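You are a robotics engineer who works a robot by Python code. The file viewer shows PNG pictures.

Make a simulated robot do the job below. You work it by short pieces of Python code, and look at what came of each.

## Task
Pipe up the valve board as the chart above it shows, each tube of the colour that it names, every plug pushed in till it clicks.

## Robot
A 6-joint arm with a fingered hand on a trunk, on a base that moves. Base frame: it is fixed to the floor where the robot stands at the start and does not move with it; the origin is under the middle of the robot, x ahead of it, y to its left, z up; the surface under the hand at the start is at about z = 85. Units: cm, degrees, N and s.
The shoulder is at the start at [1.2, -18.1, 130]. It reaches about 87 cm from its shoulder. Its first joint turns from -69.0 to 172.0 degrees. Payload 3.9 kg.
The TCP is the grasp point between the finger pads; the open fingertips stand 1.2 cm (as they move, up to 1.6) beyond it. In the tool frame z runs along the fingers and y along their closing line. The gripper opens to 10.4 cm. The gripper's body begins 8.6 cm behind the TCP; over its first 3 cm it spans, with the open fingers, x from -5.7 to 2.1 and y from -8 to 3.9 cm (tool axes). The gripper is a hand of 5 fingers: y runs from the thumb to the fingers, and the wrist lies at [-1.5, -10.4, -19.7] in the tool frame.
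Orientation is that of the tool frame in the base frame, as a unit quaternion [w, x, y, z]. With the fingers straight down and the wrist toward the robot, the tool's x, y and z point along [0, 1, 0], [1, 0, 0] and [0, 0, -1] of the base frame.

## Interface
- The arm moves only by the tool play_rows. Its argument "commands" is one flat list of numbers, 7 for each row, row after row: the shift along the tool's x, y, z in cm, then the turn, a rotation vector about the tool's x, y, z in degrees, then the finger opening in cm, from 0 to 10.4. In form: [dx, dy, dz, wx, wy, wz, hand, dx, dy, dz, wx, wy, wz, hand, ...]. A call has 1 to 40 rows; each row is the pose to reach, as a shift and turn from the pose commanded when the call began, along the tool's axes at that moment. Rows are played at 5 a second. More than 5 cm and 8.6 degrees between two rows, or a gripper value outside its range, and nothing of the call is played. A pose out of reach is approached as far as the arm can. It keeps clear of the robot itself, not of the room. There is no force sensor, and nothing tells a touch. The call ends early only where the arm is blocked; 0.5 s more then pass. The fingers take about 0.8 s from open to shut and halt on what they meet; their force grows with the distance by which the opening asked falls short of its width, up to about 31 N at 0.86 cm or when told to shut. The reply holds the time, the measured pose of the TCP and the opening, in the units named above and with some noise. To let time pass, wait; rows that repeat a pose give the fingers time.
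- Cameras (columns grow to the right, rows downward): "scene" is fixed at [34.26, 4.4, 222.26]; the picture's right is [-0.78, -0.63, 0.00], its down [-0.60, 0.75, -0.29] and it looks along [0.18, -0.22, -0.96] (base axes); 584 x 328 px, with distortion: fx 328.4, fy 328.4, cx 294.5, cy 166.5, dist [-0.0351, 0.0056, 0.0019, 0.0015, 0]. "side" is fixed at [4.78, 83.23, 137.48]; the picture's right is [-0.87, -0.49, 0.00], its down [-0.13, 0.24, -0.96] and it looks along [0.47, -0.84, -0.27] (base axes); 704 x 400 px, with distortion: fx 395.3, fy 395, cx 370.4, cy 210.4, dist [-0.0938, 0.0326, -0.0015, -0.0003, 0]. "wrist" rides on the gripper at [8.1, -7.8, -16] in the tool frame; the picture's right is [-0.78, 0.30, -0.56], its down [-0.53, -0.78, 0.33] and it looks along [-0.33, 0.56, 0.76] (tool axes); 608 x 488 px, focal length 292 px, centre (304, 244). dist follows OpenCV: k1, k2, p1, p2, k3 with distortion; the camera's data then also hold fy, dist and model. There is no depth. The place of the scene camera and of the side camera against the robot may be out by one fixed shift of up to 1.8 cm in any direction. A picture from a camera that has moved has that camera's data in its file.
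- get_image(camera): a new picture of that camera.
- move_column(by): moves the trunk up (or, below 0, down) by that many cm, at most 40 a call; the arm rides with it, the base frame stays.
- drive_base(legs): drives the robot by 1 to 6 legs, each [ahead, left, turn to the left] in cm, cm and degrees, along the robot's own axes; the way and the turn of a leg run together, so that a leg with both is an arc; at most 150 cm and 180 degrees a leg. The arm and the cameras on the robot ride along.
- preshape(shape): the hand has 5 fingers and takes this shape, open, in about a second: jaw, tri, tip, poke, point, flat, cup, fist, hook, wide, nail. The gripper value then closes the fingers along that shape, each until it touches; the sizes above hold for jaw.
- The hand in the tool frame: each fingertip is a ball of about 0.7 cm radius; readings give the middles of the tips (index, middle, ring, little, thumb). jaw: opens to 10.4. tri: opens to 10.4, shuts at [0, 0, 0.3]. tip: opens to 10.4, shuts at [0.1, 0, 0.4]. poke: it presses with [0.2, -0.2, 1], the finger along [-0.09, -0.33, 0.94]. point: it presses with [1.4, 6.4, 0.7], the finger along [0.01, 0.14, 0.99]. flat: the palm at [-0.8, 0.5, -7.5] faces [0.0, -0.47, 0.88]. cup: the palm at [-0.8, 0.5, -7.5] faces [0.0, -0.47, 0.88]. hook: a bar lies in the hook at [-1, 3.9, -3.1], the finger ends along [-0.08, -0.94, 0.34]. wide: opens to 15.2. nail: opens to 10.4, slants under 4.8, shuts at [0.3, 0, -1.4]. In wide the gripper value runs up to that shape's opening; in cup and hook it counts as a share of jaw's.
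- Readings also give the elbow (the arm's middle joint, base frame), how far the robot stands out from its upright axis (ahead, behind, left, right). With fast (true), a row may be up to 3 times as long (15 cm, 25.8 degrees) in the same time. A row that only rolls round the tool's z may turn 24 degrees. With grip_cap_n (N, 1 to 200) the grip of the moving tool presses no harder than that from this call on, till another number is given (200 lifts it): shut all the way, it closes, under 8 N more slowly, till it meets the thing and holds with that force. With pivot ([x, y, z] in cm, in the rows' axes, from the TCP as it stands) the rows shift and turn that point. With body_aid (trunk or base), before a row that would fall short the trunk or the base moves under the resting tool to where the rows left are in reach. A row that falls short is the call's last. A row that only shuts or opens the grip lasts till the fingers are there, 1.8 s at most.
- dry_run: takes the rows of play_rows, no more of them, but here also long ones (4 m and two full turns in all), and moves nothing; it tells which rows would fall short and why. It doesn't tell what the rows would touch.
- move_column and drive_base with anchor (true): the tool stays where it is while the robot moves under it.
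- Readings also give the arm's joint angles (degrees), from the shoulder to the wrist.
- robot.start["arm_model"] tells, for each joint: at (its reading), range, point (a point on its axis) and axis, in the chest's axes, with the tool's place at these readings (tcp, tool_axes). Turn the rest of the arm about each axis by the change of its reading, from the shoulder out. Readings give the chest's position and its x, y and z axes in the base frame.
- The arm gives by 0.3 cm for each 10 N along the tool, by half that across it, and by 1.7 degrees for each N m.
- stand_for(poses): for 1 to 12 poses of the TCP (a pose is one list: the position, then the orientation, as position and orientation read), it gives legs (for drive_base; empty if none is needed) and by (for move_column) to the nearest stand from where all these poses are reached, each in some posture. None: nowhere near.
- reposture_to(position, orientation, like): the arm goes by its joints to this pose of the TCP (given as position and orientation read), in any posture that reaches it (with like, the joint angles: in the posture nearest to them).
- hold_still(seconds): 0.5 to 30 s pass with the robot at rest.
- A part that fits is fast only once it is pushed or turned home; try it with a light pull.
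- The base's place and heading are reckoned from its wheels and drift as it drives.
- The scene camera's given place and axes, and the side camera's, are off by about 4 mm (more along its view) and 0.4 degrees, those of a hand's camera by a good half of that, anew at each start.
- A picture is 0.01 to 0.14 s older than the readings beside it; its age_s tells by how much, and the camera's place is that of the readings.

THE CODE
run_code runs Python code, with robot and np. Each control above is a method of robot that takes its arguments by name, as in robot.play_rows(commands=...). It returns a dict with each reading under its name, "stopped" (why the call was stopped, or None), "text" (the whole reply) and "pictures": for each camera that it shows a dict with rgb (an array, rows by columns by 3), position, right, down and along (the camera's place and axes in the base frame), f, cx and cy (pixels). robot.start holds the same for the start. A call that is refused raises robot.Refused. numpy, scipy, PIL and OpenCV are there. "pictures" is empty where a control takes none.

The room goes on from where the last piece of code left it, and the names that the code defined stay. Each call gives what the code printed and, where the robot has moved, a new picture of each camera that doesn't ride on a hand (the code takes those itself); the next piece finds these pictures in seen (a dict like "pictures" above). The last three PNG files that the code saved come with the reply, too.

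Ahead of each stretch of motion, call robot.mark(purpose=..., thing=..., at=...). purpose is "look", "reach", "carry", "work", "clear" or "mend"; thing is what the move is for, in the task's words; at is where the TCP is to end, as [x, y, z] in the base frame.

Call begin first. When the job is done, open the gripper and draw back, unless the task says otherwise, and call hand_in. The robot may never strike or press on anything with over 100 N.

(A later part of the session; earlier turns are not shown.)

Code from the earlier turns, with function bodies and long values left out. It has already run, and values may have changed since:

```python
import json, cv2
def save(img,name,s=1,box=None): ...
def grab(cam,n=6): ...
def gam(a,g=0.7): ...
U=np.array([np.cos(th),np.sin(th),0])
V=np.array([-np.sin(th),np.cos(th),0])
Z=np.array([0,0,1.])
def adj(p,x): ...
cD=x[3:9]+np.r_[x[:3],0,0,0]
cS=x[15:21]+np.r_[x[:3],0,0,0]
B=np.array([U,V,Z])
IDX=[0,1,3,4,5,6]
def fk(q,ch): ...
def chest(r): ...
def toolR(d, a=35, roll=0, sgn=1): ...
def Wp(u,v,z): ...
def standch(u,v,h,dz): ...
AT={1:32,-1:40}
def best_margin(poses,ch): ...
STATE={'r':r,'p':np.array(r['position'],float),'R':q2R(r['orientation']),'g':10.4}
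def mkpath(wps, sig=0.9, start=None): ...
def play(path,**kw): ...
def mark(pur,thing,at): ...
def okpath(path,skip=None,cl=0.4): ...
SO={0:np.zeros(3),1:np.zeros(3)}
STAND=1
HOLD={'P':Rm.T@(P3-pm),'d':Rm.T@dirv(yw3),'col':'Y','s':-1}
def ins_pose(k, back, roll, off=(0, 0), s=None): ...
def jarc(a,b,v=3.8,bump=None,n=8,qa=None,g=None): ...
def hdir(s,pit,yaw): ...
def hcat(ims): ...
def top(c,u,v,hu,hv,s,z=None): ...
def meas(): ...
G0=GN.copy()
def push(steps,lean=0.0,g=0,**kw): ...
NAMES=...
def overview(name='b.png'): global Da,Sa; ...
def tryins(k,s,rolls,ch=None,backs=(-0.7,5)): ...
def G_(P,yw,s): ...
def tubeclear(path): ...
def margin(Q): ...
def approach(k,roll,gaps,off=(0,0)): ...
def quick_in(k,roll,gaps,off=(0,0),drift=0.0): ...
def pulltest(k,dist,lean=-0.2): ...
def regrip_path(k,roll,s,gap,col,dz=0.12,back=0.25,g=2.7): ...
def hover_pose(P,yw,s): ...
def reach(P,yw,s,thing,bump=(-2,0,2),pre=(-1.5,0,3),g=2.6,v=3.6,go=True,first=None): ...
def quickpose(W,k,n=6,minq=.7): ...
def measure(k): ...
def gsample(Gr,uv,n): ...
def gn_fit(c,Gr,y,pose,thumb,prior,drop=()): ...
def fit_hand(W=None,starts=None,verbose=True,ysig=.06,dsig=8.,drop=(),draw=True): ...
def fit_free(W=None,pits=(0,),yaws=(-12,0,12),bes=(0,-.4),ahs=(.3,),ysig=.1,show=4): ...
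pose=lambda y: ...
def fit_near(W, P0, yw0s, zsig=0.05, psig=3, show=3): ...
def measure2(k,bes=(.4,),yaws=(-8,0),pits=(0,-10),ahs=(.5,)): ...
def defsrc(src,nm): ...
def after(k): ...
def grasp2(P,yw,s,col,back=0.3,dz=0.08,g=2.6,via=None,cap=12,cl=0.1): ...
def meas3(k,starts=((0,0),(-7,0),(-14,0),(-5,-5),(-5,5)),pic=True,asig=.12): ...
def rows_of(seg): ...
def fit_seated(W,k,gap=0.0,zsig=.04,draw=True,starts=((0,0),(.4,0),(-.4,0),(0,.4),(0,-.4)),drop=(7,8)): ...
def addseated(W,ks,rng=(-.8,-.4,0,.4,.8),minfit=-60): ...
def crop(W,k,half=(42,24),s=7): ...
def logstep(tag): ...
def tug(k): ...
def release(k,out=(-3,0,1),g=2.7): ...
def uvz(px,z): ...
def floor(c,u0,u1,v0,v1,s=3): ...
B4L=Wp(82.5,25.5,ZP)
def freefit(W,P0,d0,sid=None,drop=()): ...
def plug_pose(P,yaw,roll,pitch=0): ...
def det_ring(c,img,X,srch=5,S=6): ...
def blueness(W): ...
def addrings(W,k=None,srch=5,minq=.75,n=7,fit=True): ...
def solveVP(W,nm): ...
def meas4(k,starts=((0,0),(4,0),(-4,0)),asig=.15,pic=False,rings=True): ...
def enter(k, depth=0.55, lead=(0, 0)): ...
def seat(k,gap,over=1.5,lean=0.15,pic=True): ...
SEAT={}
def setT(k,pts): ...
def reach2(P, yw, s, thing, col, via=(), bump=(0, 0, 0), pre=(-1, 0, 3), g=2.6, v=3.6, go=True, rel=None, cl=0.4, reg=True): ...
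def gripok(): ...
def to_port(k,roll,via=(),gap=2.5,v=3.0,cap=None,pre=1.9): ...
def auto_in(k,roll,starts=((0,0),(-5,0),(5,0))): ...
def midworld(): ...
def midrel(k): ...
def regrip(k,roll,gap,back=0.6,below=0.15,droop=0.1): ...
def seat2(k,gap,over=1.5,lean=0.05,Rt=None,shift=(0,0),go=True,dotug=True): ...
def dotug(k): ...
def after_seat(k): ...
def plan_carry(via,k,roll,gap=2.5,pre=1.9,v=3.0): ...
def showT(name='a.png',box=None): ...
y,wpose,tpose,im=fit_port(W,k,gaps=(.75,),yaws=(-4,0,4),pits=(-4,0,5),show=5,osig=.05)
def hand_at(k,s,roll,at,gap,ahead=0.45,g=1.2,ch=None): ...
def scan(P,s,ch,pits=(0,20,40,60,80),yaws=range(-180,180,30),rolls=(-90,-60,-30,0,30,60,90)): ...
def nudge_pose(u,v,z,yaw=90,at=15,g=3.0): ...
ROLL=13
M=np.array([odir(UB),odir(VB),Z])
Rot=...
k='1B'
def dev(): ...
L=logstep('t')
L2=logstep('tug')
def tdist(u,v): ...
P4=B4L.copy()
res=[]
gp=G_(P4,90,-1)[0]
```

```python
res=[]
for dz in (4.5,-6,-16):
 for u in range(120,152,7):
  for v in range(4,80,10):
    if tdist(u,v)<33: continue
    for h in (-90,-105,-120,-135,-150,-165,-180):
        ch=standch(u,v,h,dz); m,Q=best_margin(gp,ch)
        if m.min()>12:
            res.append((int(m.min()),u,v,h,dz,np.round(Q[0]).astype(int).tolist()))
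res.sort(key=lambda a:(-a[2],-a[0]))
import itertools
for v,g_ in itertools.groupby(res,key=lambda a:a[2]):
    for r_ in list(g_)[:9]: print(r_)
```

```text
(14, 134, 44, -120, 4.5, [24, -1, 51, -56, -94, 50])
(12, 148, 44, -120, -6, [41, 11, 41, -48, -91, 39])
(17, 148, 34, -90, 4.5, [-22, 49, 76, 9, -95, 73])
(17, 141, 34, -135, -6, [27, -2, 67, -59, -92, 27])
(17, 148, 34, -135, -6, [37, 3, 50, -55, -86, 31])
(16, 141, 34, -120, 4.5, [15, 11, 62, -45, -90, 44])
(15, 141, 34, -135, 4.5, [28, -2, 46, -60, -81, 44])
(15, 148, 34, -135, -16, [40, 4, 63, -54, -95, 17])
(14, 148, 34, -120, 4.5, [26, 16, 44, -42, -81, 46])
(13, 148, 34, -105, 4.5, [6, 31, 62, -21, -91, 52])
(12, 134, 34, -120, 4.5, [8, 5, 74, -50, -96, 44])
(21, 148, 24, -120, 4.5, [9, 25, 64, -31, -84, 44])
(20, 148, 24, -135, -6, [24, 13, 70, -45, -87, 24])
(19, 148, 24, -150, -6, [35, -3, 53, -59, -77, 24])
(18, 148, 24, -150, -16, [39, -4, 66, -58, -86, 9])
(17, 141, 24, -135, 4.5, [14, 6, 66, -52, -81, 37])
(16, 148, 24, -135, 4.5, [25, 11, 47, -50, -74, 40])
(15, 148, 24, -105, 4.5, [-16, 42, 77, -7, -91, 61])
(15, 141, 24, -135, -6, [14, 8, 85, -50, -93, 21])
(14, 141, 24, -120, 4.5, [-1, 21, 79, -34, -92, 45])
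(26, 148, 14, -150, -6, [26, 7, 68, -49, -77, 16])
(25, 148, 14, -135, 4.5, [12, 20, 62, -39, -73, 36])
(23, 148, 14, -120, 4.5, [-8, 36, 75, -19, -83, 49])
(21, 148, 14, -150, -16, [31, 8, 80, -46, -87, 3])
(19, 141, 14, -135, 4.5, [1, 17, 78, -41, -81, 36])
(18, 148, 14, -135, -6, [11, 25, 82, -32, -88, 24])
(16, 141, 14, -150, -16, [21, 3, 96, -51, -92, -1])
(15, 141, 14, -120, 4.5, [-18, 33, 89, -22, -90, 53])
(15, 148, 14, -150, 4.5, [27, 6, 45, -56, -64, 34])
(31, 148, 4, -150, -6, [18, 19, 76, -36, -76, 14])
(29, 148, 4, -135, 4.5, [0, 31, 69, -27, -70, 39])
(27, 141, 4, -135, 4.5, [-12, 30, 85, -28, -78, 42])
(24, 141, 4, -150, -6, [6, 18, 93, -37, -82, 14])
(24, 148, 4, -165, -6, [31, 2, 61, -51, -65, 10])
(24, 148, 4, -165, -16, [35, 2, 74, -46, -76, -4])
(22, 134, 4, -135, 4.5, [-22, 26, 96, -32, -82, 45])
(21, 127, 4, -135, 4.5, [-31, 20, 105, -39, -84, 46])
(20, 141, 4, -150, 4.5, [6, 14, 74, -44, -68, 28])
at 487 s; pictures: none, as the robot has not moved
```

```python
Sa=adj(grab('scene',12),cS); Da=adj(grab('side',12),cD)
im=top(Sa,90,40,130,130,4,z=0.01); 
def dr(im,pts,col,u=90,v=40,hu=130,hv=130,s=4):
    P=np.array([[(v+hv-b)*s,(u+hu-a)*s] for a,b in pts]).astype(np.int32); cv2.polylines(im,[P],False,col,1)
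dr(im,[(29,55),(86.5,55),(86.5,-64.5),(29,-64.5),(29,55)],(255,0,0))
for (a,b) in [(-2,25),(0,72),(45,94),(105,90),(135,42)]:
    dr(im,[(a+31*np.cos(t),b+31*np.sin(t)) for t in np.linspace(0,6.3,40)],(0,255,0))
save(im,'a.png'); save(gam(Da['rgb']).astype(np.uint8),'b.png',2); save(gam(Sa['rgb']).astype(np.uint8),'c.png',2)
```

```text
at 487 s; pictures: a.png, b.png, c.png
```

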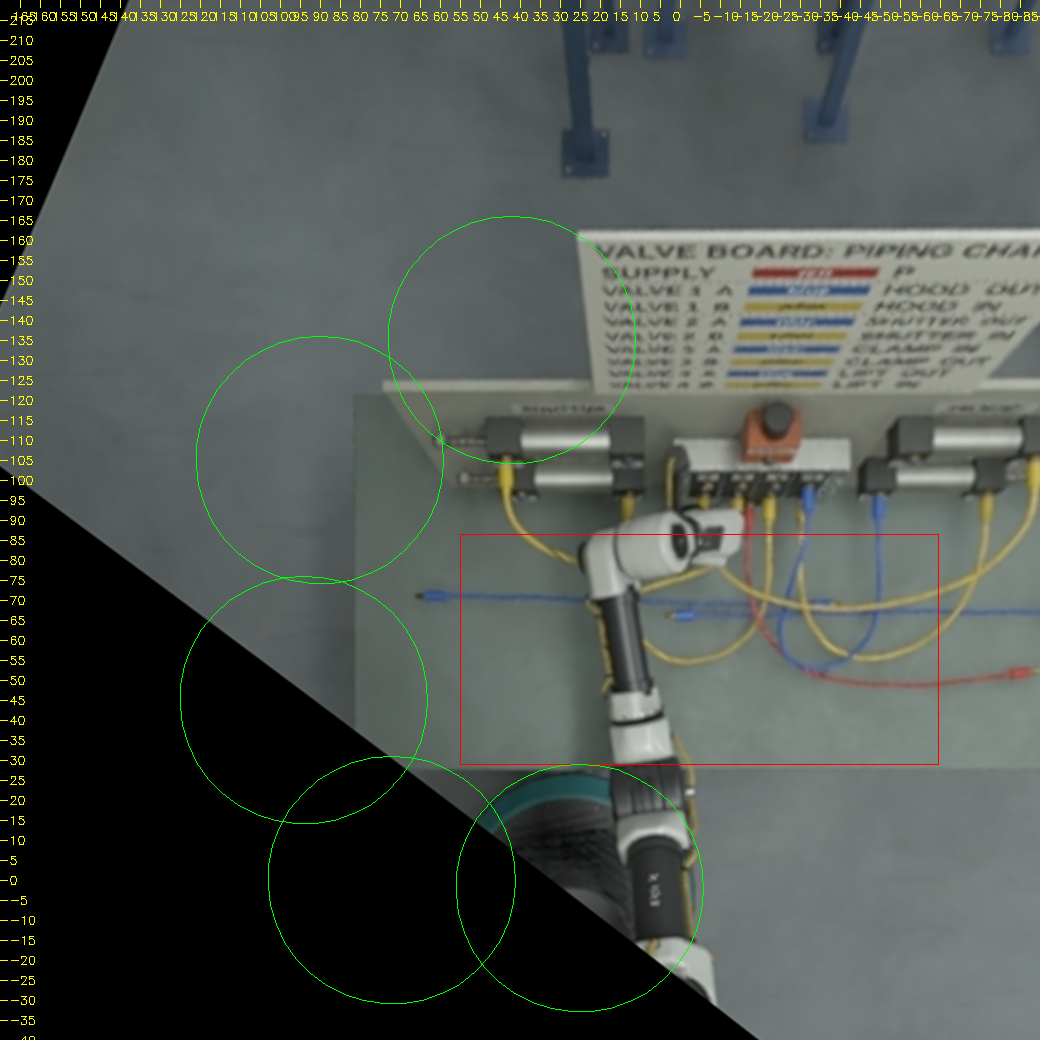

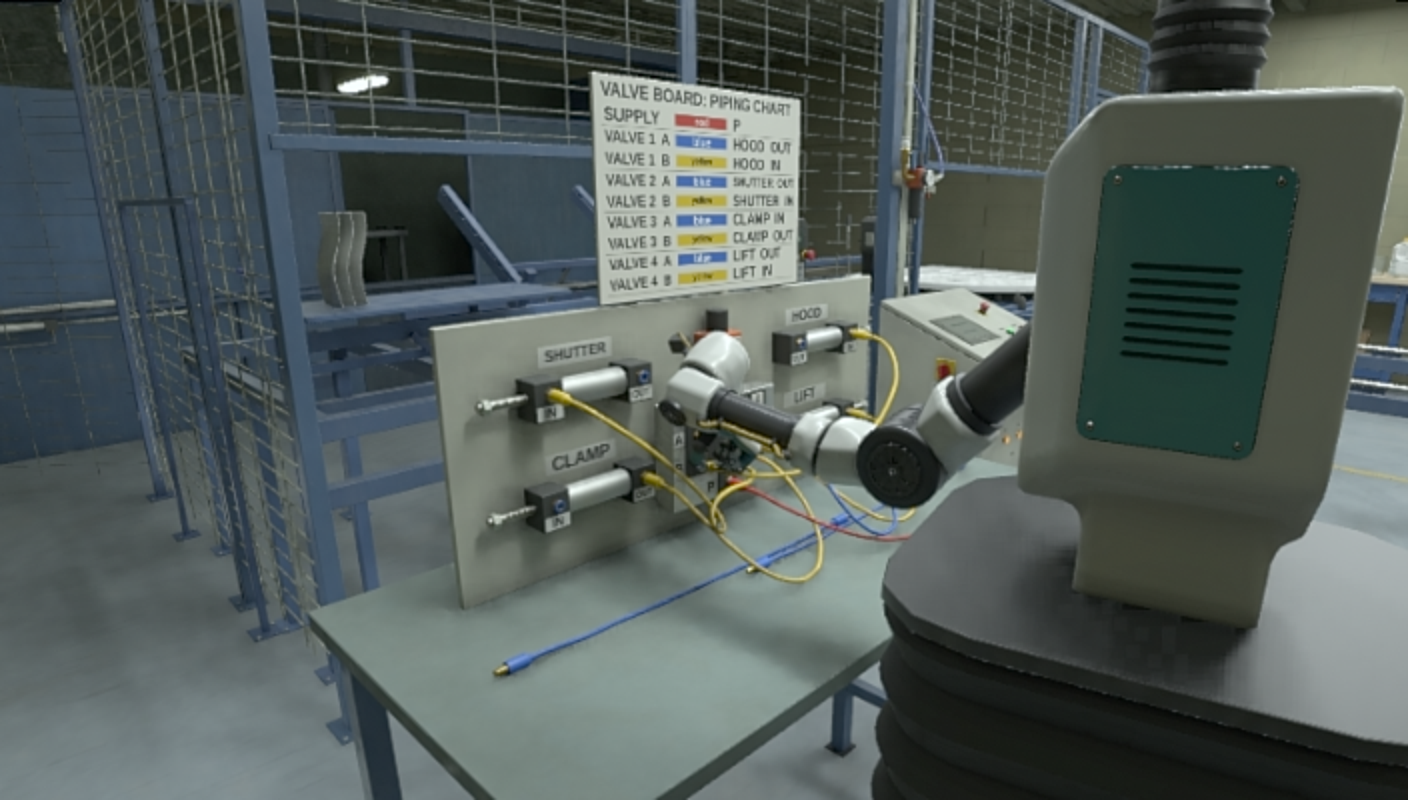

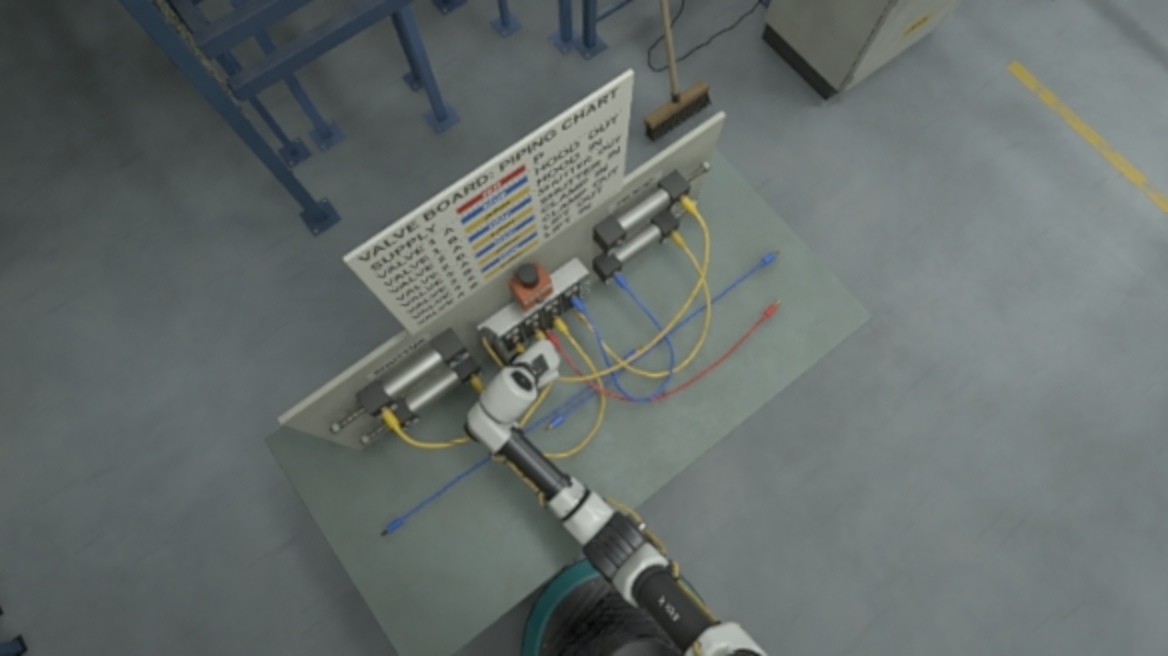

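```python
ST=(137,41,-120)
chS=standch(*ST,4.5); ch0=chest(STATE['r']); print(ch0[0], standch(*base_uv(),4.5)[0])
pg,Rg=gp[0]
for dzz,du_,dv_ in ((0,0,0),(6,0,0),(15,2,0),(25,4,0),(25,6,5),(30,8,-5),(30,10,0)):
    m,Q=best_margin([(pg+dzz*Z+du_*U+dv_*V,Rg)],chS); q=np.zeros(7); q[IDX]=Q[0]
    pp,RR,pts,axs=fk(q,chS); print(dzz,du_,dv_,int(m[0]),np.round(Q[0]).astype(int).tolist(),'wrist',(B@pts[4]).round(0),'elbow',(B@pts[2]).round(0))
for Pv in ((88,10,150),(92,20,150),(95,10,150),(90,0,150),(100,5,150)):
    print(Pv); scan(Pv,-1,chS,pits=(30,45,60),yaws=range(-180,180,30),rolls=(-60,-30,0,30,60))
```

```text
[  1.68  24.85 134.31] [  1.64  24.93 134.5 ]
0 0 0 20 [22, 3, 54, -52, -92, 48] wrist [ 93.  13. 100.] elbow [112.  37. 105.]
6 0 0 15 [21, 4, 67, -53, -99, 38] wrist [ 93.  13. 106.] elbow [112.  37. 105.]
15 2 0 5 [22, 2, 83, -57, -109, 25] wrist [ 95.  13. 115.] elbow [112.  37. 105.]
25 4 0 -9 [28, 1, 93, -65, -115, 8] wrist [ 97.  13. 125.] elbow [111.  33. 107.]
25 6 5 -9 [21, 3, 105, -65, -115, 4] wrist [ 99.  18. 125.] elbow [112.  37. 105.]
30 8 -5 -9 [37, -8, 89, -76, -115, 4] wrist [101.   8. 130.] elbow [114.  28. 110.]
30 10 0 -9 [30, -8, 101, -79, -115, -3] wrist [103.  13. 130.] elbow [115.  30. 108.]
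(88, 10, 150)
   pitch 30 [(28, -120, 30), (26, -90, 30), (26, -120, 0), (23, -90, 0), (17, -180, 30), (16, -60, -60), (14, -90, -30), (14, -120, 60), (14, -150, 30)]
   pitch 45 [(33, -90, 0), (29, -60, -60), (26, -90, -30), (23, -60, -30), (23, -90, 30), (23, -120, 30), (20, -120, 0), (18, 60, 60), (14, -30, -60)]
   pitch 60 [(29, -90, 0), (27, -60, -30), (22, -60, -60), (21, -90, -30), (19, -120, 30), (17, 60, 60), (17, -120, 0), (16, 150, 60), (15, -180, 60)]
(92, 20, 150)
   pitch 30 [(19, 60, 60), (17, -60, -30), (14, -30, -60), (11, -90, 0), (10, -90, -30), (9, 90, 30), (9, 30, 60), (8, 90, 60)]
   pitch 45 [(19, 30, 60), (18, 60, 60), (12, 60, 30), (10, -30, -60), (10, -60, 0), (9, 150, -60), (9, 90, 60), (9, 90, 30), (9, -60, -30)]
   pitch 60 [(26, 30, 60), (21, 60, 30), (17, 60, 60), (16, 90, 0), (13, 120, -30), (12, 0, 60), (11, 150, -60), (10, 90, 30), (8, 90, 60)]
(95, 10, 150)
   pitch 30 [(31, -90, 30), (30, -90, 0), (19, -120, 30), (17, -120, 60), (15, -120, 0), (14, -60, -60), (12, 60, 60), (11, -60, -30), (11, -90, 60)]
   pitch 45 [(32, -60, -30), (30, -90, 0), (22, -30, -60), (22, -90, 30), (18, -60, 0), (18, -120, 30), (16, -60, -60), (14, -90, -30), (11, 60, 60)]
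   pitch 60 [(31, -60, -30), (26, -90, 0), (20, -120, 30), (19, -60, 0), (16, -30, -30), (16, -30, -60), (13, 30, 60), (12, -60, -60), (12, -90, 30)]
(90, 0, 150)
   pitch 30 [(43, -120, 60), (42, -120, 30), (28, -150, 60), (27, -150, 30), (23, -90, 30), (21, -120, 0), (19, -90, 0), (16, -90, 60), (15, -150, 0)]
   pitch 45 [(41, -120, 30), (34, -90, 0), (31, -120, 0), (29, -60, -60), (29, -120, 60), (28, -90, -30), (26, -90, 30), (25, -150, 60), (25, -150, 30)]
   pitch 60 [(43, -90, 0), (43, -120, 30), (34, -60, -60), (31, -90, -30), (28, -60, -30), (27, -120, 0), (26, -150, 60), (26, -180, 60), (25, -90, 30)]
(100, 5, 150)
   pitch 30 [(40, -90, 30), (25, -90, 0), (23, -90, 60), (22, -120, 60), (17, -120, 30), (12, -60, 60), (9, -60, 30), (9, -60, 0), (9, -60, -30)]
   pitch 45 [(36, -90, 30), (29, -60, -30), (29, -120, 60), (26, -30, -60), (26, -90, 0), (22, -60, 0), (15, -60, -60), (15, -120, 30), (14, -60, 30)]
   pitch 60 [(29, -60, 0), (29, -60, -30), (26, -90, 30), (25, -30, -60), (23, -90, 0), (20, -30, -30), (19, -120, 60), (16, -120, 30), (14, -60, 30)]
at 487 s; pictures: none, as the robot has not moved
```

```python
def table_(Pv,ch,pits,yaws,rolls,s=-1):
    keys=[(p,y,r) for p in pits for y in yaws for r in rolls]; m,Q=best_margin([wpose(Wp(*Pv),y,r,p,s) for p,y,r in keys],ch)
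    m=m.reshape(len(pits),len(yaws),len(rolls)); print(Pv,'yaws',list(yaws))
    for i,p in enumerate(pits): print('  pitch',p,' '.join('%3d/%3d'%(m[i,j].max(),rolls[m[i,j].argmax()]) for j in range(len(yaws))))
for Pv in ((84,20,100),(87,14,115),(88,8,130),(90,2,150)):
    table_(Pv,chS,(15,30,45,60),range(90,271,30),(-30,0,30,60))
```

```text
(84, 20, 100) yaws [90, 120, 150, 180, 210, 240, 270]
  pitch 15  15/ 30  10/-30  18/ 60  19/ 60  20/  0  21/-30  19/-30
  pitch 30  14/ 30  11/-30  20/ 60  20/ 30  12/-30  17/-30  -9/-30
  pitch 45  10/ 60  12/ 60  16/ 60  23/ 30  13/-30  -1/-30  11/-30
  pitch 60  12/ 60  15/ 60  16/ 30  20/  0  21/-30   1/-30  15/  0
(87, 14, 115) yaws [90, 120, 150, 180, 210, 240, 270]
  pitch 15  15/ 60   9/  0  10/-30  19/ 60  14/-30  10/-30  26/  0
  pitch 30  14/ 60   9/  0  15/ 60  26/ 60  10/ 30   8/-30  21/  0
  pitch 45  15/ 30  10/  0  21/ 60  14/ 60  15/  0  12/-30  14/ 30
  pitch 60  17/ 30  11/  0  19/ 60  18/ 30   7/  0   6/-30   4/ 30
(88, 8, 130) yaws [90, 120, 150, 180, 210, 240, 270]
  pitch 15  11/ 60   6/ 60   7/-30  13/ 30  14/  0  25/ 30  24/  0
  pitch 30  12/ 60   7/ 60   9/ 60   9/ 30  12/ 30  23/ 30  33/  0
  pitch 45  14/ 60   9/ 60  13/ 60   8/ 60  14/ 30  15/  0  29/  0
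  pitch 60  15/ 60  12/ 60  11/ 60   8/ 30  11/  0  10/-30  14/-30
(90, 2, 150) yaws [90, 120, 150, 180, 210, 240, 270]
  pitch 15   8/ 60   2/  0   3/  0  12/ 60  27/ 30  44/ 60  24/ 60
  pitch 30   8/ 60   4/ 60   5/-30  16/ 60  25/ 60  40/ 60  24/ 30
  pitch 45   9/ 60   5/ 60   4/-30  22/ 60  23/ 60  37/ 30  36/  0
  pitch 60   9/ 60   7/ 60   5/ 60  22/ 60  23/ 60  40/ 30  44/  0
at 487 s; pictures: none, as the robot has not moved
```

```python
def qof(Pv,y,r,p,ch,s=-1):
    m,Q=best_margin([wpose(Wp(*Pv),y,r,p,s)],ch); q=np.zeros(7); q[IDX]=Q[0]; return q,m[0]
def plugof(q,ch,s=-1):
    p,R,pts,axs=fk(q,ch); d=R@hdir(s,0,0); db=B@d; yaw=np.degrees(np.arctan2(db[1],db[0])); pit=np.degrees(np.arcsin(db[2]))
    R0=toolR(d,AT[s],0,s); rv=Rot.from_matrix(R@R0.T).as_rotvec(); return (B@(p+R@G0)).round(0),int(yaw),int(pit),int(np.degrees(rv@d)),(B@pts[4]).round(0)
for c in [((82.5,25.5,86),90,0,0),((82.5,24,92),90,0,5),((84,20,100),90,0,20),((84,20,100),90,30,20),((87,14,115),90,0,45),((87,14,115),90,30,45),((88,8,130),90,30,60),((88,8,130),90,0,60),((92,20,150),90,0,60),((92,20,150),60,30,60),((90,2,150),270,0,60),((90,2,150),240,30,55),((90,2,150),180,60,55),((95,10,150),-90,0,50),((95,10,150),-60,-30,50)]:
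    q,m=qof(*c,chS); print(c,int(m),np.round(q[IDX]).astype(int).tolist(),plugof(q,chS)[4])
sv=dict(HOLD)
for v0 in (0,7,14):
    for h in (5,14,25):
        print(v0,h); tryins('3A',-1,(-20,-30),standch(-1.5,v0,h,4.5))
```

```text
((82.5, 25.5, 86), 90, 0, 0) 20 [22, 3, 54, -52, -92, 48] [ 93.  13. 100.]
((82.5, 24, 92), 90, 0, 5) 15 [26, 2, 58, -57, -100, 39] [ 93.  11. 105.]
((84, 20, 100), 90, 0, 20) 6 [36, -2, 48, -70, -109, 28] [ 94.   4. 109.]
((84, 20, 100), 90, 30, 20) 15 [27, -3, 50, -93, -100, 47] [100.   6. 102.]
((87, 14, 115), 90, 0, 45) -9 [52, -6, 33, -92, -115, 5] [ 97.  -4. 116.]
((87, 14, 115), 90, 30, 45) 15 [34, -7, 55, -113, -98, 12] [103.   1. 111.]
((88, 8, 130), 90, 30, 60) 13 [46, -10, 55, -122, -89, -13] [104.  -4. 123.]
((88, 8, 130), 90, 0, 60) -9 [74, -8, 6, -102, -115, -7] [ 98. -10. 126.]
((92, 20, 150), 90, 0, 60) 16 [64, -6, 72, -121, -96, -61] [102.   2. 146.]
((92, 20, 150), 60, 30, 60) 21 [61, -2, 72, -129, -93, -50] [100.   2. 143.]
((90, 2, 150), 270, 0, 60) 44 [59, 37, 95, 113, -65, -127] [ 80.  20. 146.]
((90, 2, 150), 240, 30, 55) 39 [52, 37, 105, 107, -48, -110] [ 82.  21. 144.]
((90, 2, 150), 180, 60, 55) 22 [41, 5, 121, 29, -34, -86] [ 95.  19. 139.]
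((95, 10, 150), -90, 0, 50) 29 [52, 55, 114, 120, -57, -109] [ 85.  28. 150.]
((95, 10, 150), -60, -30, 50) 35 [59, 49, 107, 122, -75, -127] [ 83.  27. 152.]
0 5
  3A -1 -20 [16, 12] (0.0, 'lpip', 'valve') [28, -9, 93, 9, -80, -105]
  3A -1 -30 [12, 8] (0.0, 'lpip', 'valve') [29, -14, 90, -3, -80, -109]
0 14
  3A -1 -20 [27, 20] (0.0, 'lpip', 'valve') [22, 3, 101, 15, -81, -95]
  3A -1 -30 [22, 16] (0.0, 'lpip', 'valve') [24, -3, 98, 2, -83, -101]
0 25
  3A -1 -20 [38, 31] (0.0, 'lpip', 'valve') [12, 21, 110, 23, -76, -79]
  3A -1 -30 [34, 27] (0.0, 'lpip', 'valve') [16, 14, 108, 11, -83, -87]
7 5
  3A -1 -20 [25, 23] (0.0, 'lpip', 'valve') [27, 2, 95, 21, -81, -103]
  3A -1 -30 [21, 18] (0.0, 'lpip', 'valve') [28, -3, 93, 8, -83, -109]
7 14
  3A -1 -20 [37, 31] (0.0, 'lpip', 'valve') [19, 16, 104, 28, -78, -92]
  3A -1 -30 [33, 26] (0.0, 'lpip', 'valve') [21, 10, 102, 15, -83, -99]
7 25
  3A -1 -20 [45, 31] (0.0, 'lpip', 'valve') [3, 40, 112, 37, -66, -72]
  3A -1 -30 [39, 32] (0.0, 'lpip', 'valve') [8, 32, 111, 25, -77, -80]
14 5
  3A -1 -20 [34, 34] (0.0, 'lpip', 'valve') [26, 14, 95, 33, -80, -103]
  3A -1 -30 [30, 29] (0.0, 'lpip', 'valve') [27, 9, 94, 19, -83, -108]
14 14
  3A -1 -20 [40, 40] (0.0, 'lpip', 'valve') [15, 31, 103, 41, -72, -91]
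  3A -1 -30 [38, 35] (0.0, 'lpip', 'valve') [18, 24, 103, 28, -79, -96]
14 25
  3A -1 -20 [35, 22] (0.0, 'lpip', 'valve') [-11, 63, 111, 49, -46, -65]
  3A -1 -30 [42, 32] (0.0, 'lpip', 'valve') [-4, 52, 111, 39, -62, -72]
at 487 s; pictures: none, as the robot has not moved
```

```python
src='''
def legs_to(wps,start=None):
    # wps: (u,v,h) in the board frame -> legs; a leg is a constant twist, so the chord is turned back by half the turn
    u0,v0,h0=start or base_w(); L=[]
    for (u,v,h) in wps:
        a=np.radians(h-h0); c,s=np.cos(np.radians(h0)),np.sin(np.radians(h0)); d=np.array([c*(u-u0)+s*(v-v0),-s*(u-u0)+c*(v-v0)])
        if ARC and abs(a)>1e-4:
            k=(a/2)/np.sin(a/2); c2,s2=np.cos(-a/2),np.sin(-a/2); d=k*np.array([c2*d[0]-s2*d[1],s2*d[0]+c2*d[1]])
        L.append([float(round(d[0],1)),float(round(d[1],1)),float(round(h-h0,1))]); u0,v0,h0=u,v,h
    return L
def base_w():
    x,y,h=STATE['r']['robot x, y, heading']; b=B@o2wP(np.array([x,y,0.])); return b[0],b[1],h+SO[STAND][2]-np.degrees(th)
def track(legs,start=None,n=10,arc=True):
    u,v,h=start or base_w(); out=[(u,v,h)]
    for a,b,t in legs:
        h0=h
        for i in range(n):
            hm=np.radians(h+t/n/2 if arc else h0); u+=(a*np.cos(hm)-b*np.sin(hm))/n; v+=(a*np.sin(hm)+b*np.cos(hm))/n; h+=t/n; out.append((u,v,h))
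    return np.array(out)
def ride2(q,T,g=2.6,dz=4.5,extra=None):
    res={}; tl=[]
    for i,(u,v,h) in enumerate(T):
        ch=standch(u,v,h,dz); p,R,pts,axs=fk(q,ch); s=spheres(g); P6=pts[4]
        C=np.vstack([p+s[:,:3]@R.T,P6+8*axs[5],P6+4*axs[5],P6,P6-7*axs[4],(P6+pts[2])/2,pts[2]]); rad=np.r_[s[:,3],3.6,4.4,4.5,4.6,4.6,7]
        if extra is not None: E=extra(p,R); C=np.vstack([C,E]); rad=np.r_[rad,np.ones(len(E))]
        for k,Tb in TUBES.items():
            d=(np.linalg.norm(C[:,None]-dens(Tb)[None],axis=2).min(1)-rad-.35).min()
            if d<res.get(k,(99,))[0]: res[k]=(round(float(d),1),i)
        Cb=C@B.T
        for k,b in BOX.items():
            b=np.array(b); d=(np.linalg.norm(np.maximum(0,np.maximum(b[:,0]-Cb,Cb-b[:,1])),axis=1)-rad).min()
            if d<res.get(k,(99,))[0]: res[k]=(round(float(d),1),i)
        tl.append(np.r_[B@p,tdist(u,v)])
    tl=np.array(tl); print({k:v for k,v in res.items() if v[0]<15},'base-table min %.1f'%tl[5:,3].min()); print(tl[::5].round(0).tolist())
'''
for nm_ in ('legs_to','base_w','track','ride2'):
    part='def '+nm_+src.split('def '+nm_)[1].split('\ndef ')[0]
    defsrc(part,nm_)
ARC=True
print(base_w(),base_uv(),SO[STAND])
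WP=[(-4,58,-25),(24,91,-80),(100,92,-112),(137,41,-120)]
L=legs_to(WP); print(L); T=track(L); print(T[::5].round(0).tolist()); print(track(L,arc=False)[::10].round(0).tolist())
for qq in ([25,10,85,-50,-85,45],[25,10,95,-50,-80,45],[20,15,95,-45,-80,50],[30,12,100,-45,-75,50]):
    q=np.zeros(7); q[IDX]=qq; print(qq,plugof(q,chS),plugof(q,ch0)); ride2(q,T)
```

```text
(np.float64(-1.4212218233307097), np.float64(26.26488494869486), np.float64(13.140068171610078)) (np.float64(-1.8167162930132805), np.float64(25.448804331651814), np.float64(12.0)) [1.39 1.91 1.14]
[[-6.0, 31.9, -38.1], [-9.5, 44.0, -55.0], [-9.1, 76.5, -32.0], [29.6, 55.7, -8.0]]
[[-1.0, 26.0, 13.0], [-5.0, 42.0, -6.0], [-4.0, 58.0, -25.0], [6.0, 78.0, -52.0], [24.0, 91.0, -80.0], [62.0, 97.0, -96.0], [100.0, 92.0, -112.0], [119.0, 67.0, -116.0], [137.0, 41.0, -120.0]]
[[-1.0, 26.0, 13.0], [-15.0, 56.0, -25.0], [-5.0, 100.0, -80.0], [69.0, 122.0, -112.0], [110.0, 74.0, -120.0]]
[25, 10, 85, -50, -85, 45] (array([ 74.,  19., 106.]), 104, -24, 26, array([ 90.,  16., 119.])) (array([ 57.,  -8., 107.]), -123, -24, 26, array([ 48.,   7., 119.]))
{'Y1': (0.8, 38), 'Y2': (9.9, 0), 'R': (13.0, 0), 'Y4': (10.7, 0), 'B3': (7.1, 0), 'board': (-4.6, 34), 'chart': (6.0, 40), 'valve': (7.5, 0), 'sup': (6.5, 0), 'cl': (4.0, 38), 'sh': (-2.4, 37), 'ho': (14.1, 0), 'rodl': (-2.7, 37)} base-table min 32.2
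[[58.0, -6.0, 105.0, 30.0], [40.0, -8.0, 105.0, 34.0], [22.0, -4.0, 105.0, 33.0], [1.0, 11.0, 105.0, 33.0], [-12.0, 34.0, 105.0, 36.0], [12.0, 52.0, 105.0, 42.0], [39.0, 63.0, 105.0, 40.0], [57.0, 42.0, 105.0, 35.0], [73.0, 20.0, 105.0, 51.0]]
[25, 10, 95, -50, -80, 45] (array([ 74.,  18., 113.]), 116, -30, 38, array([ 92.,  17., 123.])) (array([ 58.,  -6., 114.]), -112, -30, 39, array([ 46.,   8., 123.]))
{'Y1': (1.7, 38), 'B3': (13.5, 1), 'board': (-4.0, 35), 'chart': (0.8, 40), 'valve': (10.1, 0), 'sup': (6.1, 0), 'cl': (10.3, 38), 'sh': (-0.9, 38), 'rodl': (-0.6, 37)} base-table min 32.2
[[59.0, -5.0, 112.0, 30.0], [42.0, -7.0, 112.0, 34.0], [25.0, -4.0, 112.0, 33.0], [3.0, 10.0, 112.0, 33.0], [-10.0, 32.0, 112.0, 36.0], [13.0, 50.0, 112.0, 42.0], [40.0, 60.0, 112.0, 40.0], [57.0, 40.0, 112.0, 35.0], [73.0, 18.0, 112.0, 51.0]]
[20, 15, 95, -45, -80, 50] (array([ 72.,  21., 110.]), 113, -31, 36, array([ 91.,  20., 120.])) (array([ 57.,  -9., 110.]), -114, -31, 37, array([ 45.,   5., 120.]))
{'Y1': (0.8, 38), 'Y2': (12.5, 0), 'Y4': (12.8, 0), 'B3': (9.1, 0), 'table': (14.6, 36), 'board': (-4.4, 36), 'chart': (5.5, 40), 'valve': (9.0, 0), 'sup': (7.2, 0), 'cl': (6.8, 38), 'sh': (-1.4, 38), 'ho': (13.1, 0), 'rodl': (-1.3, 37)} base-table min 32.2
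[[58.0, -8.0, 109.0, 30.0], [40.0, -10.0, 109.0, 34.0], [22.0, -5.0, 109.0, 33.0], [-1.0, 10.0, 109.0, 33.0], [-13.0, 34.0, 109.0, 36.0], [10.0, 52.0, 109.0, 42.0], [38.0, 63.0, 109.0, 40.0], [56.0, 43.0, 109.0, 35.0], [72.0, 21.0, 109.0, 51.0]]
[30, 12, 100, -45, -75, 50] (array([ 73.,  15., 122.]), 130, -39, 55, array([ 92.,  19., 129.])) (array([ 61.,  -5., 122.]), -97, -40, 56, array([ 45.,   7., 129.]))
{'Y1': (6.3, 37), 'board': (-3.0, 34), 'chart': (-0.6, 40), 'valve': (14.5, 0), 'sup': (4.6, 0), 'sh': (3.2, 38), 'rodl': (5.2, 37)} base-table min 32.2
[[62.0, -4.0, 121.0, 30.0], [45.0, -7.0, 121.0, 34.0], [28.0, -5.0, 121.0, 33.0], [5.0, 8.0, 121.0, 33.0], [-9.0, 29.0, 121.0, 36.0], [13.0, 46.0, 121.0, 42.0], [39.0, 57.0, 121.0, 40.0], [56.0, 37.0, 121.0, 35.0], [72.0, 15.0, 121.0, 51.0]]
at 487 s; pictures: none, as the robot has not moved
```

```python
for Pv in ((95,24,102),(98,22,104),(96,18,104)):
    table_(Pv,chS,(-20,-10,0),(90,105,120),(0,15,30))
for c in [((97,22,103),100,20,-15),((96,20,103),95,15,-15),((95,22,102),100,15,-20)]:
    q,m=qof(*c,chS); print(c,int(m),np.round(q[IDX]).astype(int).tolist(),plugof(q,chS),plugof(q,ch0))
WP=[(-4,55,-15),(5,80,-50),(30,92,-85),(105,92,-120),(134,74,-120),(137,41,-120)]
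L=legs_to(WP); T=track(L); ride2(q,T)
ARC=False; L=legs_to(WP); print(L); T=track(L,arc=False); ride2(q,T)
```

```text
(95, 24, 102) yaws [90, 105, 120]
  pitch -20  -3/  0  -8/  0  -9/ 30
  pitch -10  -1/  0  -9/ 15  -9/ 30
  pitch 0   0/  0  -8/  0 -17/  0
(98, 22, 104) yaws [90, 105, 120]
  pitch -20  -9/  0  -9/  0  -9/  0
  pitch -10  -7/  0  -9/  0  -9/  0
  pitch 0  -4/  0  -9/  0  -9/  0
(96, 18, 104) yaws [90, 105, 120]
  pitch -20  -2/  0  -8/  0  -9/ 15
  pitch -10   0/  0  -7/  0  -9/  0
  pitch 0   2/  0  -6/  0  -9/  0
((97, 22, 103), 100, 20, -15) -9 [4, -23, 103, -88, -86, 38] (array([ 96.,  23., 103.]), 100, -13, 22, array([112.,  16., 115.])) (array([ 40.,   7., 103.]), -127, -13, 22, array([ 34.,  24., 115.]))
((96, 20, 103), 95, 15, -15) -9 [-20, -23, 140, -55, -61, -172] (array([ 93.,  32., 111.]), -115, -9, -110, array([113.,  35., 118.])) (array([ 34.,  -1., 111.]), 16, -9, -110, array([ 19.,  12., 118.]))
((95, 22, 102), 100, 15, -20) -9 [-13, -20, 135, -54, -89, -172] (array([ 95.,  34., 105.]), -121, -27, -97, array([111.,  32., 118.])) (array([ 32.,  -1., 105.]), 9, -26, -97, array([ 23.,  12., 118.]))
{} base-table min 32.9
[[34.0, -0.0, 105.0, 30.0], [24.0, 6.0, 105.0, 33.0], [15.0, 15.0, 105.0, 33.0], [5.0, 24.0, 105.0, 33.0], [-2.0, 36.0, 105.0, 35.0], [-4.0, 48.0, 105.0, 35.0], [-1.0, 60.0, 105.0, 37.0], [28.0, 77.0, 105.0, 43.0], [61.0, 84.0, 105.0, 41.0], [76.0, 75.0, 105.0, 43.0], [90.0, 66.0, 105.0, 51.0], [92.0, 50.0, 105.0, 49.0], [93.0, 33.0, 105.0, 51.0]]
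[[4.0, 28.6, -28.1], [2.2, 26.5, -35.0], [6.9, 26.9, -35.0], [6.5, 74.7, -35.0], [1.1, 34.1, 0.0], [27.1, 19.1, 0.0]]
{} base-table min 31.1
[[34.0, -0.0, 105.0, 30.0], [25.0, 6.0, 105.0, 32.0], [15.0, 15.0, 105.0, 33.0], [7.0, 24.0, 105.0, 31.0], [-3.0, 36.0, 105.0, 35.0], [-3.0, 47.0, 105.0, 33.0], [-1.0, 60.0, 105.0, 37.0], [28.0, 71.0, 105.0, 37.0], [61.0, 84.0, 105.0, 41.0], [76.0, 75.0, 105.0, 43.0], [90.0, 66.0, 105.0, 51.0], [92.0, 50.0, 105.0, 49.0], [93.0, 33.0, 105.0, 50.0]]
at 487 s; pictures: none, as the robot has not moved
```

```python
qg=qof((82.5,25.5,90),90,0,0,chS)[0]; print(np.round(qg[IDX]))
for qq in ([0,25,115,-25,-70,70],[-5,15,110,-35,-90,55],[-10,20,110,-35,-95,55],[-15,20,115,-35,-95,55],[0,15,105,-35,-100,55],[-10,25,120,-30,-100,55]):
    q=np.zeros(7); q[IDX]=qq; print(qq,int(margin(np.array(qq,float))),plugof(q,chS),plugof(q,ch0)); 
    cl=[]
    for f in np.linspace(0,1,8):
        qq_=q+(qg-q)*f; p,R,_,_=fk(qq_,chS); cl.append((B@p).round(0).tolist())
    print('   ',cl)
```

```text
[ 21.   3.  63. -52. -97.  41.]
[0, 25, 115, -25, -70, 70] 27 (array([ 77.,  22., 108.]), 135, -53, 49, array([ 94.,  29., 118.])) (array([ 53.,  -7., 108.]), -92, -53, 50, array([ 36.,   1., 118.]))
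    [[76.0, 22.0, 106.0], [75.0, 23.0, 103.0], [75.0, 25.0, 99.0], [75.0, 26.0, 96.0], [76.0, 26.0, 93.0], [78.0, 27.0, 91.0], [80.0, 27.0, 90.0], [82.0, 27.0, 89.0]]
[-5, 15, 110, -35, -90, 55] 17 (array([83., 31., 96.]), 98, -32, 15, array([ 97.,  29., 112.])) (array([42., -9., 96.]), -129, -32, 15, array([ 34.,   4., 112.]))
    [[82.0, 32.0, 95.0], [82.0, 32.0, 93.0], [81.0, 31.0, 92.0], [81.0, 31.0, 91.0], [81.0, 30.0, 90.0], [82.0, 29.0, 90.0], [82.0, 28.0, 89.0], [82.0, 27.0, 89.0]]
[-10, 20, 110, -35, -95, 55] 20 (array([83., 37., 95.]), 95, -22, 14, array([ 97.,  31., 110.])) (array([ 38., -13.,  95.]), -133, -23, 14, array([ 32.,   2., 110.]))
    [[82.0, 38.0, 94.0], [82.0, 37.0, 93.0], [81.0, 36.0, 92.0], [81.0, 35.0, 91.0], [81.0, 33.0, 90.0], [81.0, 31.0, 89.0], [82.0, 29.0, 89.0], [82.0, 27.0, 89.0]]
[-15, 20, 115, -35, -95, 55] 20 (array([85., 39., 95.]), 96, -22, 13, array([ 99.,  33., 110.])) (array([ 35., -12.,  95.]), -131, -23, 13, array([ 30.,   2., 110.]))
    [[84.0, 39.0, 94.0], [83.0, 39.0, 93.0], [82.0, 37.0, 91.0], [82.0, 36.0, 90.0], [82.0, 34.0, 90.0], [82.0, 32.0, 89.0], [82.0, 29.0, 89.0], [82.0, 27.0, 89.0]]
[0, 15, 105, -35, -100, 55] 15 (array([83., 33., 96.]), 87, -27, 10, array([ 95.,  27., 112.])) (array([ 41., -10.,  96.]), -140, -27, 10, array([ 37.,   4., 112.]))
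    [[83.0, 34.0, 94.0], [82.0, 33.0, 93.0], [82.0, 32.0, 92.0], [82.0, 31.0, 91.0], [82.0, 30.0, 91.0], [82.0, 29.0, 90.0], [82.0, 28.0, 89.0], [82.0, 27.0, 89.0]]
[-10, 25, 120, -30, -100, 55] 15 (array([ 82.,  36., 101.]), 97, -27, 16, array([ 97.,  32., 116.])) (array([ 38., -12., 101.]), -130, -28, 17, array([ 31.,   1., 116.]))
    [[82.0, 37.0, 100.0], [81.0, 37.0, 98.0], [80.0, 36.0, 96.0], [80.0, 35.0, 94.0], [80.0, 33.0, 92.0], [81.0, 31.0, 91.0], [81.0, 29.0, 90.0], [82.0, 27.0, 89.0]]
at 487 s; pictures: none, as the robot has not moved
```

```python
ST=(139,30,-120); chS=standch(*ST,4.5)
for c in [((82.5,25.5,86),90,0,0),((82.5,25.5,91),90,0,0),((84,22,100),90,15,20),((87,16,115),90,30,45),((88,10,130),90,30,60),((92,10,150),90,0,60)]:
    q,m=qof(*c,chS); print(c,int(m),np.round(q[IDX]).astype(int).tolist(),plugof(q,chS)[4])
qT=np.zeros(7); qT[IDX]=[-14,25,123,-30,-98,55]; print(plugof(qT,chS),plugof(qT,ch0),margin(qT[IDX]))
WP=[(-4,55,-15),(4,80,-50),(30,92,-85),(105,92,-120),(137,70,-120),ST]
for ARC in (True,False):
    L=legs_to(WP); T=track(L,arc=ARC); ride2(qT,T)
pT,RT,_,_=fk(qT,ch0)
r1,w=release('1B',out=(-3,0,3),g=2.4)
a=w[-1][:3]
w=list(w)+jarc(a,(pT,RT,2.6),3.8,bump=B.T@np.array([0,0,4.]))
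path=r1+mkpath(w,sig=0.85,start=r1[-1]); print(okpath(path,'1B',-0.1)); tubeclear(path[4:]); print(np.array([B@p for p,R,g in path]).round(1).tolist()); qs(path)
```

```text
((82.5, 25.5, 86), 90, 0, 0) 19 [7, 13, 74, -42, -93, 43] [ 93.  13. 100.]
((82.5, 25.5, 91), 90, 0, 0) 15 [6, 15, 83, -41, -100, 37] [ 93.  13. 105.]
((84, 22, 100), 90, 15, 20) 13 [11, 7, 79, -74, -101, 27] [ 98.   7. 106.]
((87, 16, 115), 90, 30, 45) 14 [15, 2, 85, -105, -91, 3] [103.   3. 111.]
((88, 10, 130), 90, 30, 60) 20 [28, -2, 89, -114, -78, -25] [104.  -2. 123.]
((92, 10, 150), 90, 0, 60) 19 [64, -3, 73, -118, -95, -61] [102.  -8. 146.]
(array([ 86.,  26., 100.]), 100, -27, 16, array([100.,  23., 115.])) (array([ 37., -12., 101.]), -127, -28, 16, array([ 29.,   1., 115.])) 17.0
{'R': (14.3, 0), 'Y4': (14.6, 0), 'B3': (12.1, 0), 'table': (14.1, 0), 'board': (5.8, 56), 'cl': (9.0, 59), 'sh': (9.7, 59), 'rodl': (8.9, 57)} base-table min 33.0
[[38.0, -11.0, 99.0, 30.0], [24.0, -5.0, 99.0, 33.0], [13.0, 4.0, 99.0, 33.0], [-1.0, 14.0, 99.0, 34.0], [-11.0, 28.0, 99.0, 35.0], [-14.0, 43.0, 99.0, 36.0], [-12.0, 59.0, 99.0, 37.0], [17.0, 79.0, 99.0, 43.0], [51.0, 89.0, 99.0, 42.0], [67.0, 78.0, 99.0, 43.0], [83.0, 67.0, 99.0, 53.0], [84.0, 47.0, 99.0, 51.0], [85.0, 27.0, 99.0, 53.0]]
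{'R': (14.3, 0), 'Y4': (14.6, 0), 'B3': (12.1, 0), 'table': (14.1, 0), 'board': (5.7, 56), 'cl': (8.9, 59), 'sh': (9.7, 59), 'rodl': (8.9, 57)} base-table min 31.5
[[38.0, -11.0, 99.0, 30.0], [26.0, -5.0, 99.0, 32.0], [13.0, 4.0, 99.0, 33.0], [1.0, 14.0, 99.0, 32.0], [-11.0, 28.0, 99.0, 35.0], [-13.0, 41.0, 99.0, 33.0], [-12.0, 58.0, 99.0, 37.0], [17.0, 73.0, 99.0, 37.0], [51.0, 89.0, 99.0, 41.0], [67.0, 78.0, 99.0, 43.0], [83.0, 67.0, 99.0, 53.0], [84.0, 47.0, 99.0, 51.0], [85.0, 27.0, 99.0, 52.0]]
rows 18 ikerr 0.01 margin 11 maxdq 7 clear (-0.1, 'mpip', '2B', 0) q [-14, 25, 123, -30, -98, 55]
False
tubes {'Y1': (1.0, 'lpip', 0), 'Y2': (4.6, 'ipip', 0), 'R': (6.8, 'rpip', 0), 'Y4': (8.5, 'ipip', 0), 'B3': (5.0, 'itip', 5)}
[[65.2, 0.6, 95.9], [65.2, 0.6, 95.9], [65.2, 0.6, 96.0], [65.1, 0.5, 96.5], [64.6, 0.2, 97.7], [63.6, 0.0, 99.3], [61.8, -0.5, 100.7], [59.2, -1.9, 101.4], [56.3, -3.9, 101.5], [53.3, -5.8, 101.6], [50.4, -7.4, 101.6], [47.5, -8.8, 101.4], [44.7, -10.0, 101.0], [42.1, -11.0, 100.5], [39.6, -11.7, 99.9], [37.6, -12.2, 99.5], [36.8, -12.4, 99.3], [36.7, -12.5, 99.3]]
[[37, 7, 63, -24, -85, 112], [37, 7, 63, -24, -85, 112], [36, 7, 67, -23, -88, 111], [33, 8, 79, -23, -96, 106], [25, 12, 92, -24, -101, 94], [15, 17, 103, -25, -103, 80], [4, 21, 113, -26, -103, 69], [-7, 24, 120, -28, -100, 60], [-14, 25, 123, -30, -98, 55]]
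at 487 s; pictures: scene, side
```

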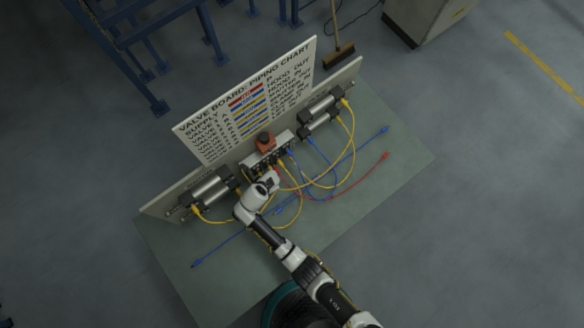

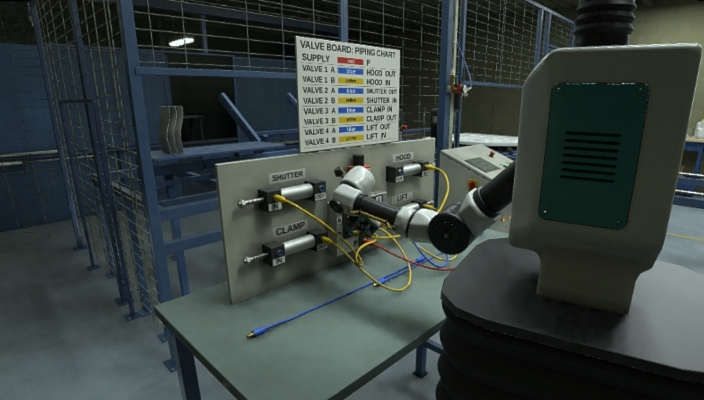

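```python
r1,w=release('1B',out=(-3,0.3,3.5),g=2.4)
a=w[-1][:3]
w=list(w)+jarc(a,(pT,RT,2.6),3.8,bump=B.T@np.array([0,0,6.]))
path=r1+mkpath(w,sig=0.85,start=r1[-1]); ok=okpath(path,'1B',-0.25); tubeclear(path[4:])
if ok:
    mark('clear','plug in '+NAMES['1B'],pT); play(path,grip_cap_n=10)
    save(gam(STATE['W']['rgb']).astype(np.uint8),'a.png',2); overview()
```

```text
rows 18 ikerr 0.01 margin 8 maxdq 8 clear (-0.1, 'mpip', '2B', 0) q [-14, 25, 123, -30, -98, 55]
tubes {'Y1': (1.1, 'lpip', 0), 'Y2': (4.7, 'ipip', 0), 'R': (6.8, 'rpip', 0), 'Y4': (8.5, 'ipip', 0), 'B3': (6.4, 'itip', 5)}
t 491.9 uvz [ 36.69 -12.38  99.58] err [0.02 0.09 0.3 ] (reply [-0.01 -0.07  0.26] ) rot 0.3 grip 2.48 tips [0.33, 1.96, -1.29] [0.26, -1.93, -1.56] q [-12, 23, 123, -32, -98, 53]
at 492 s; pictures: scene, side, a.png, b.png
```

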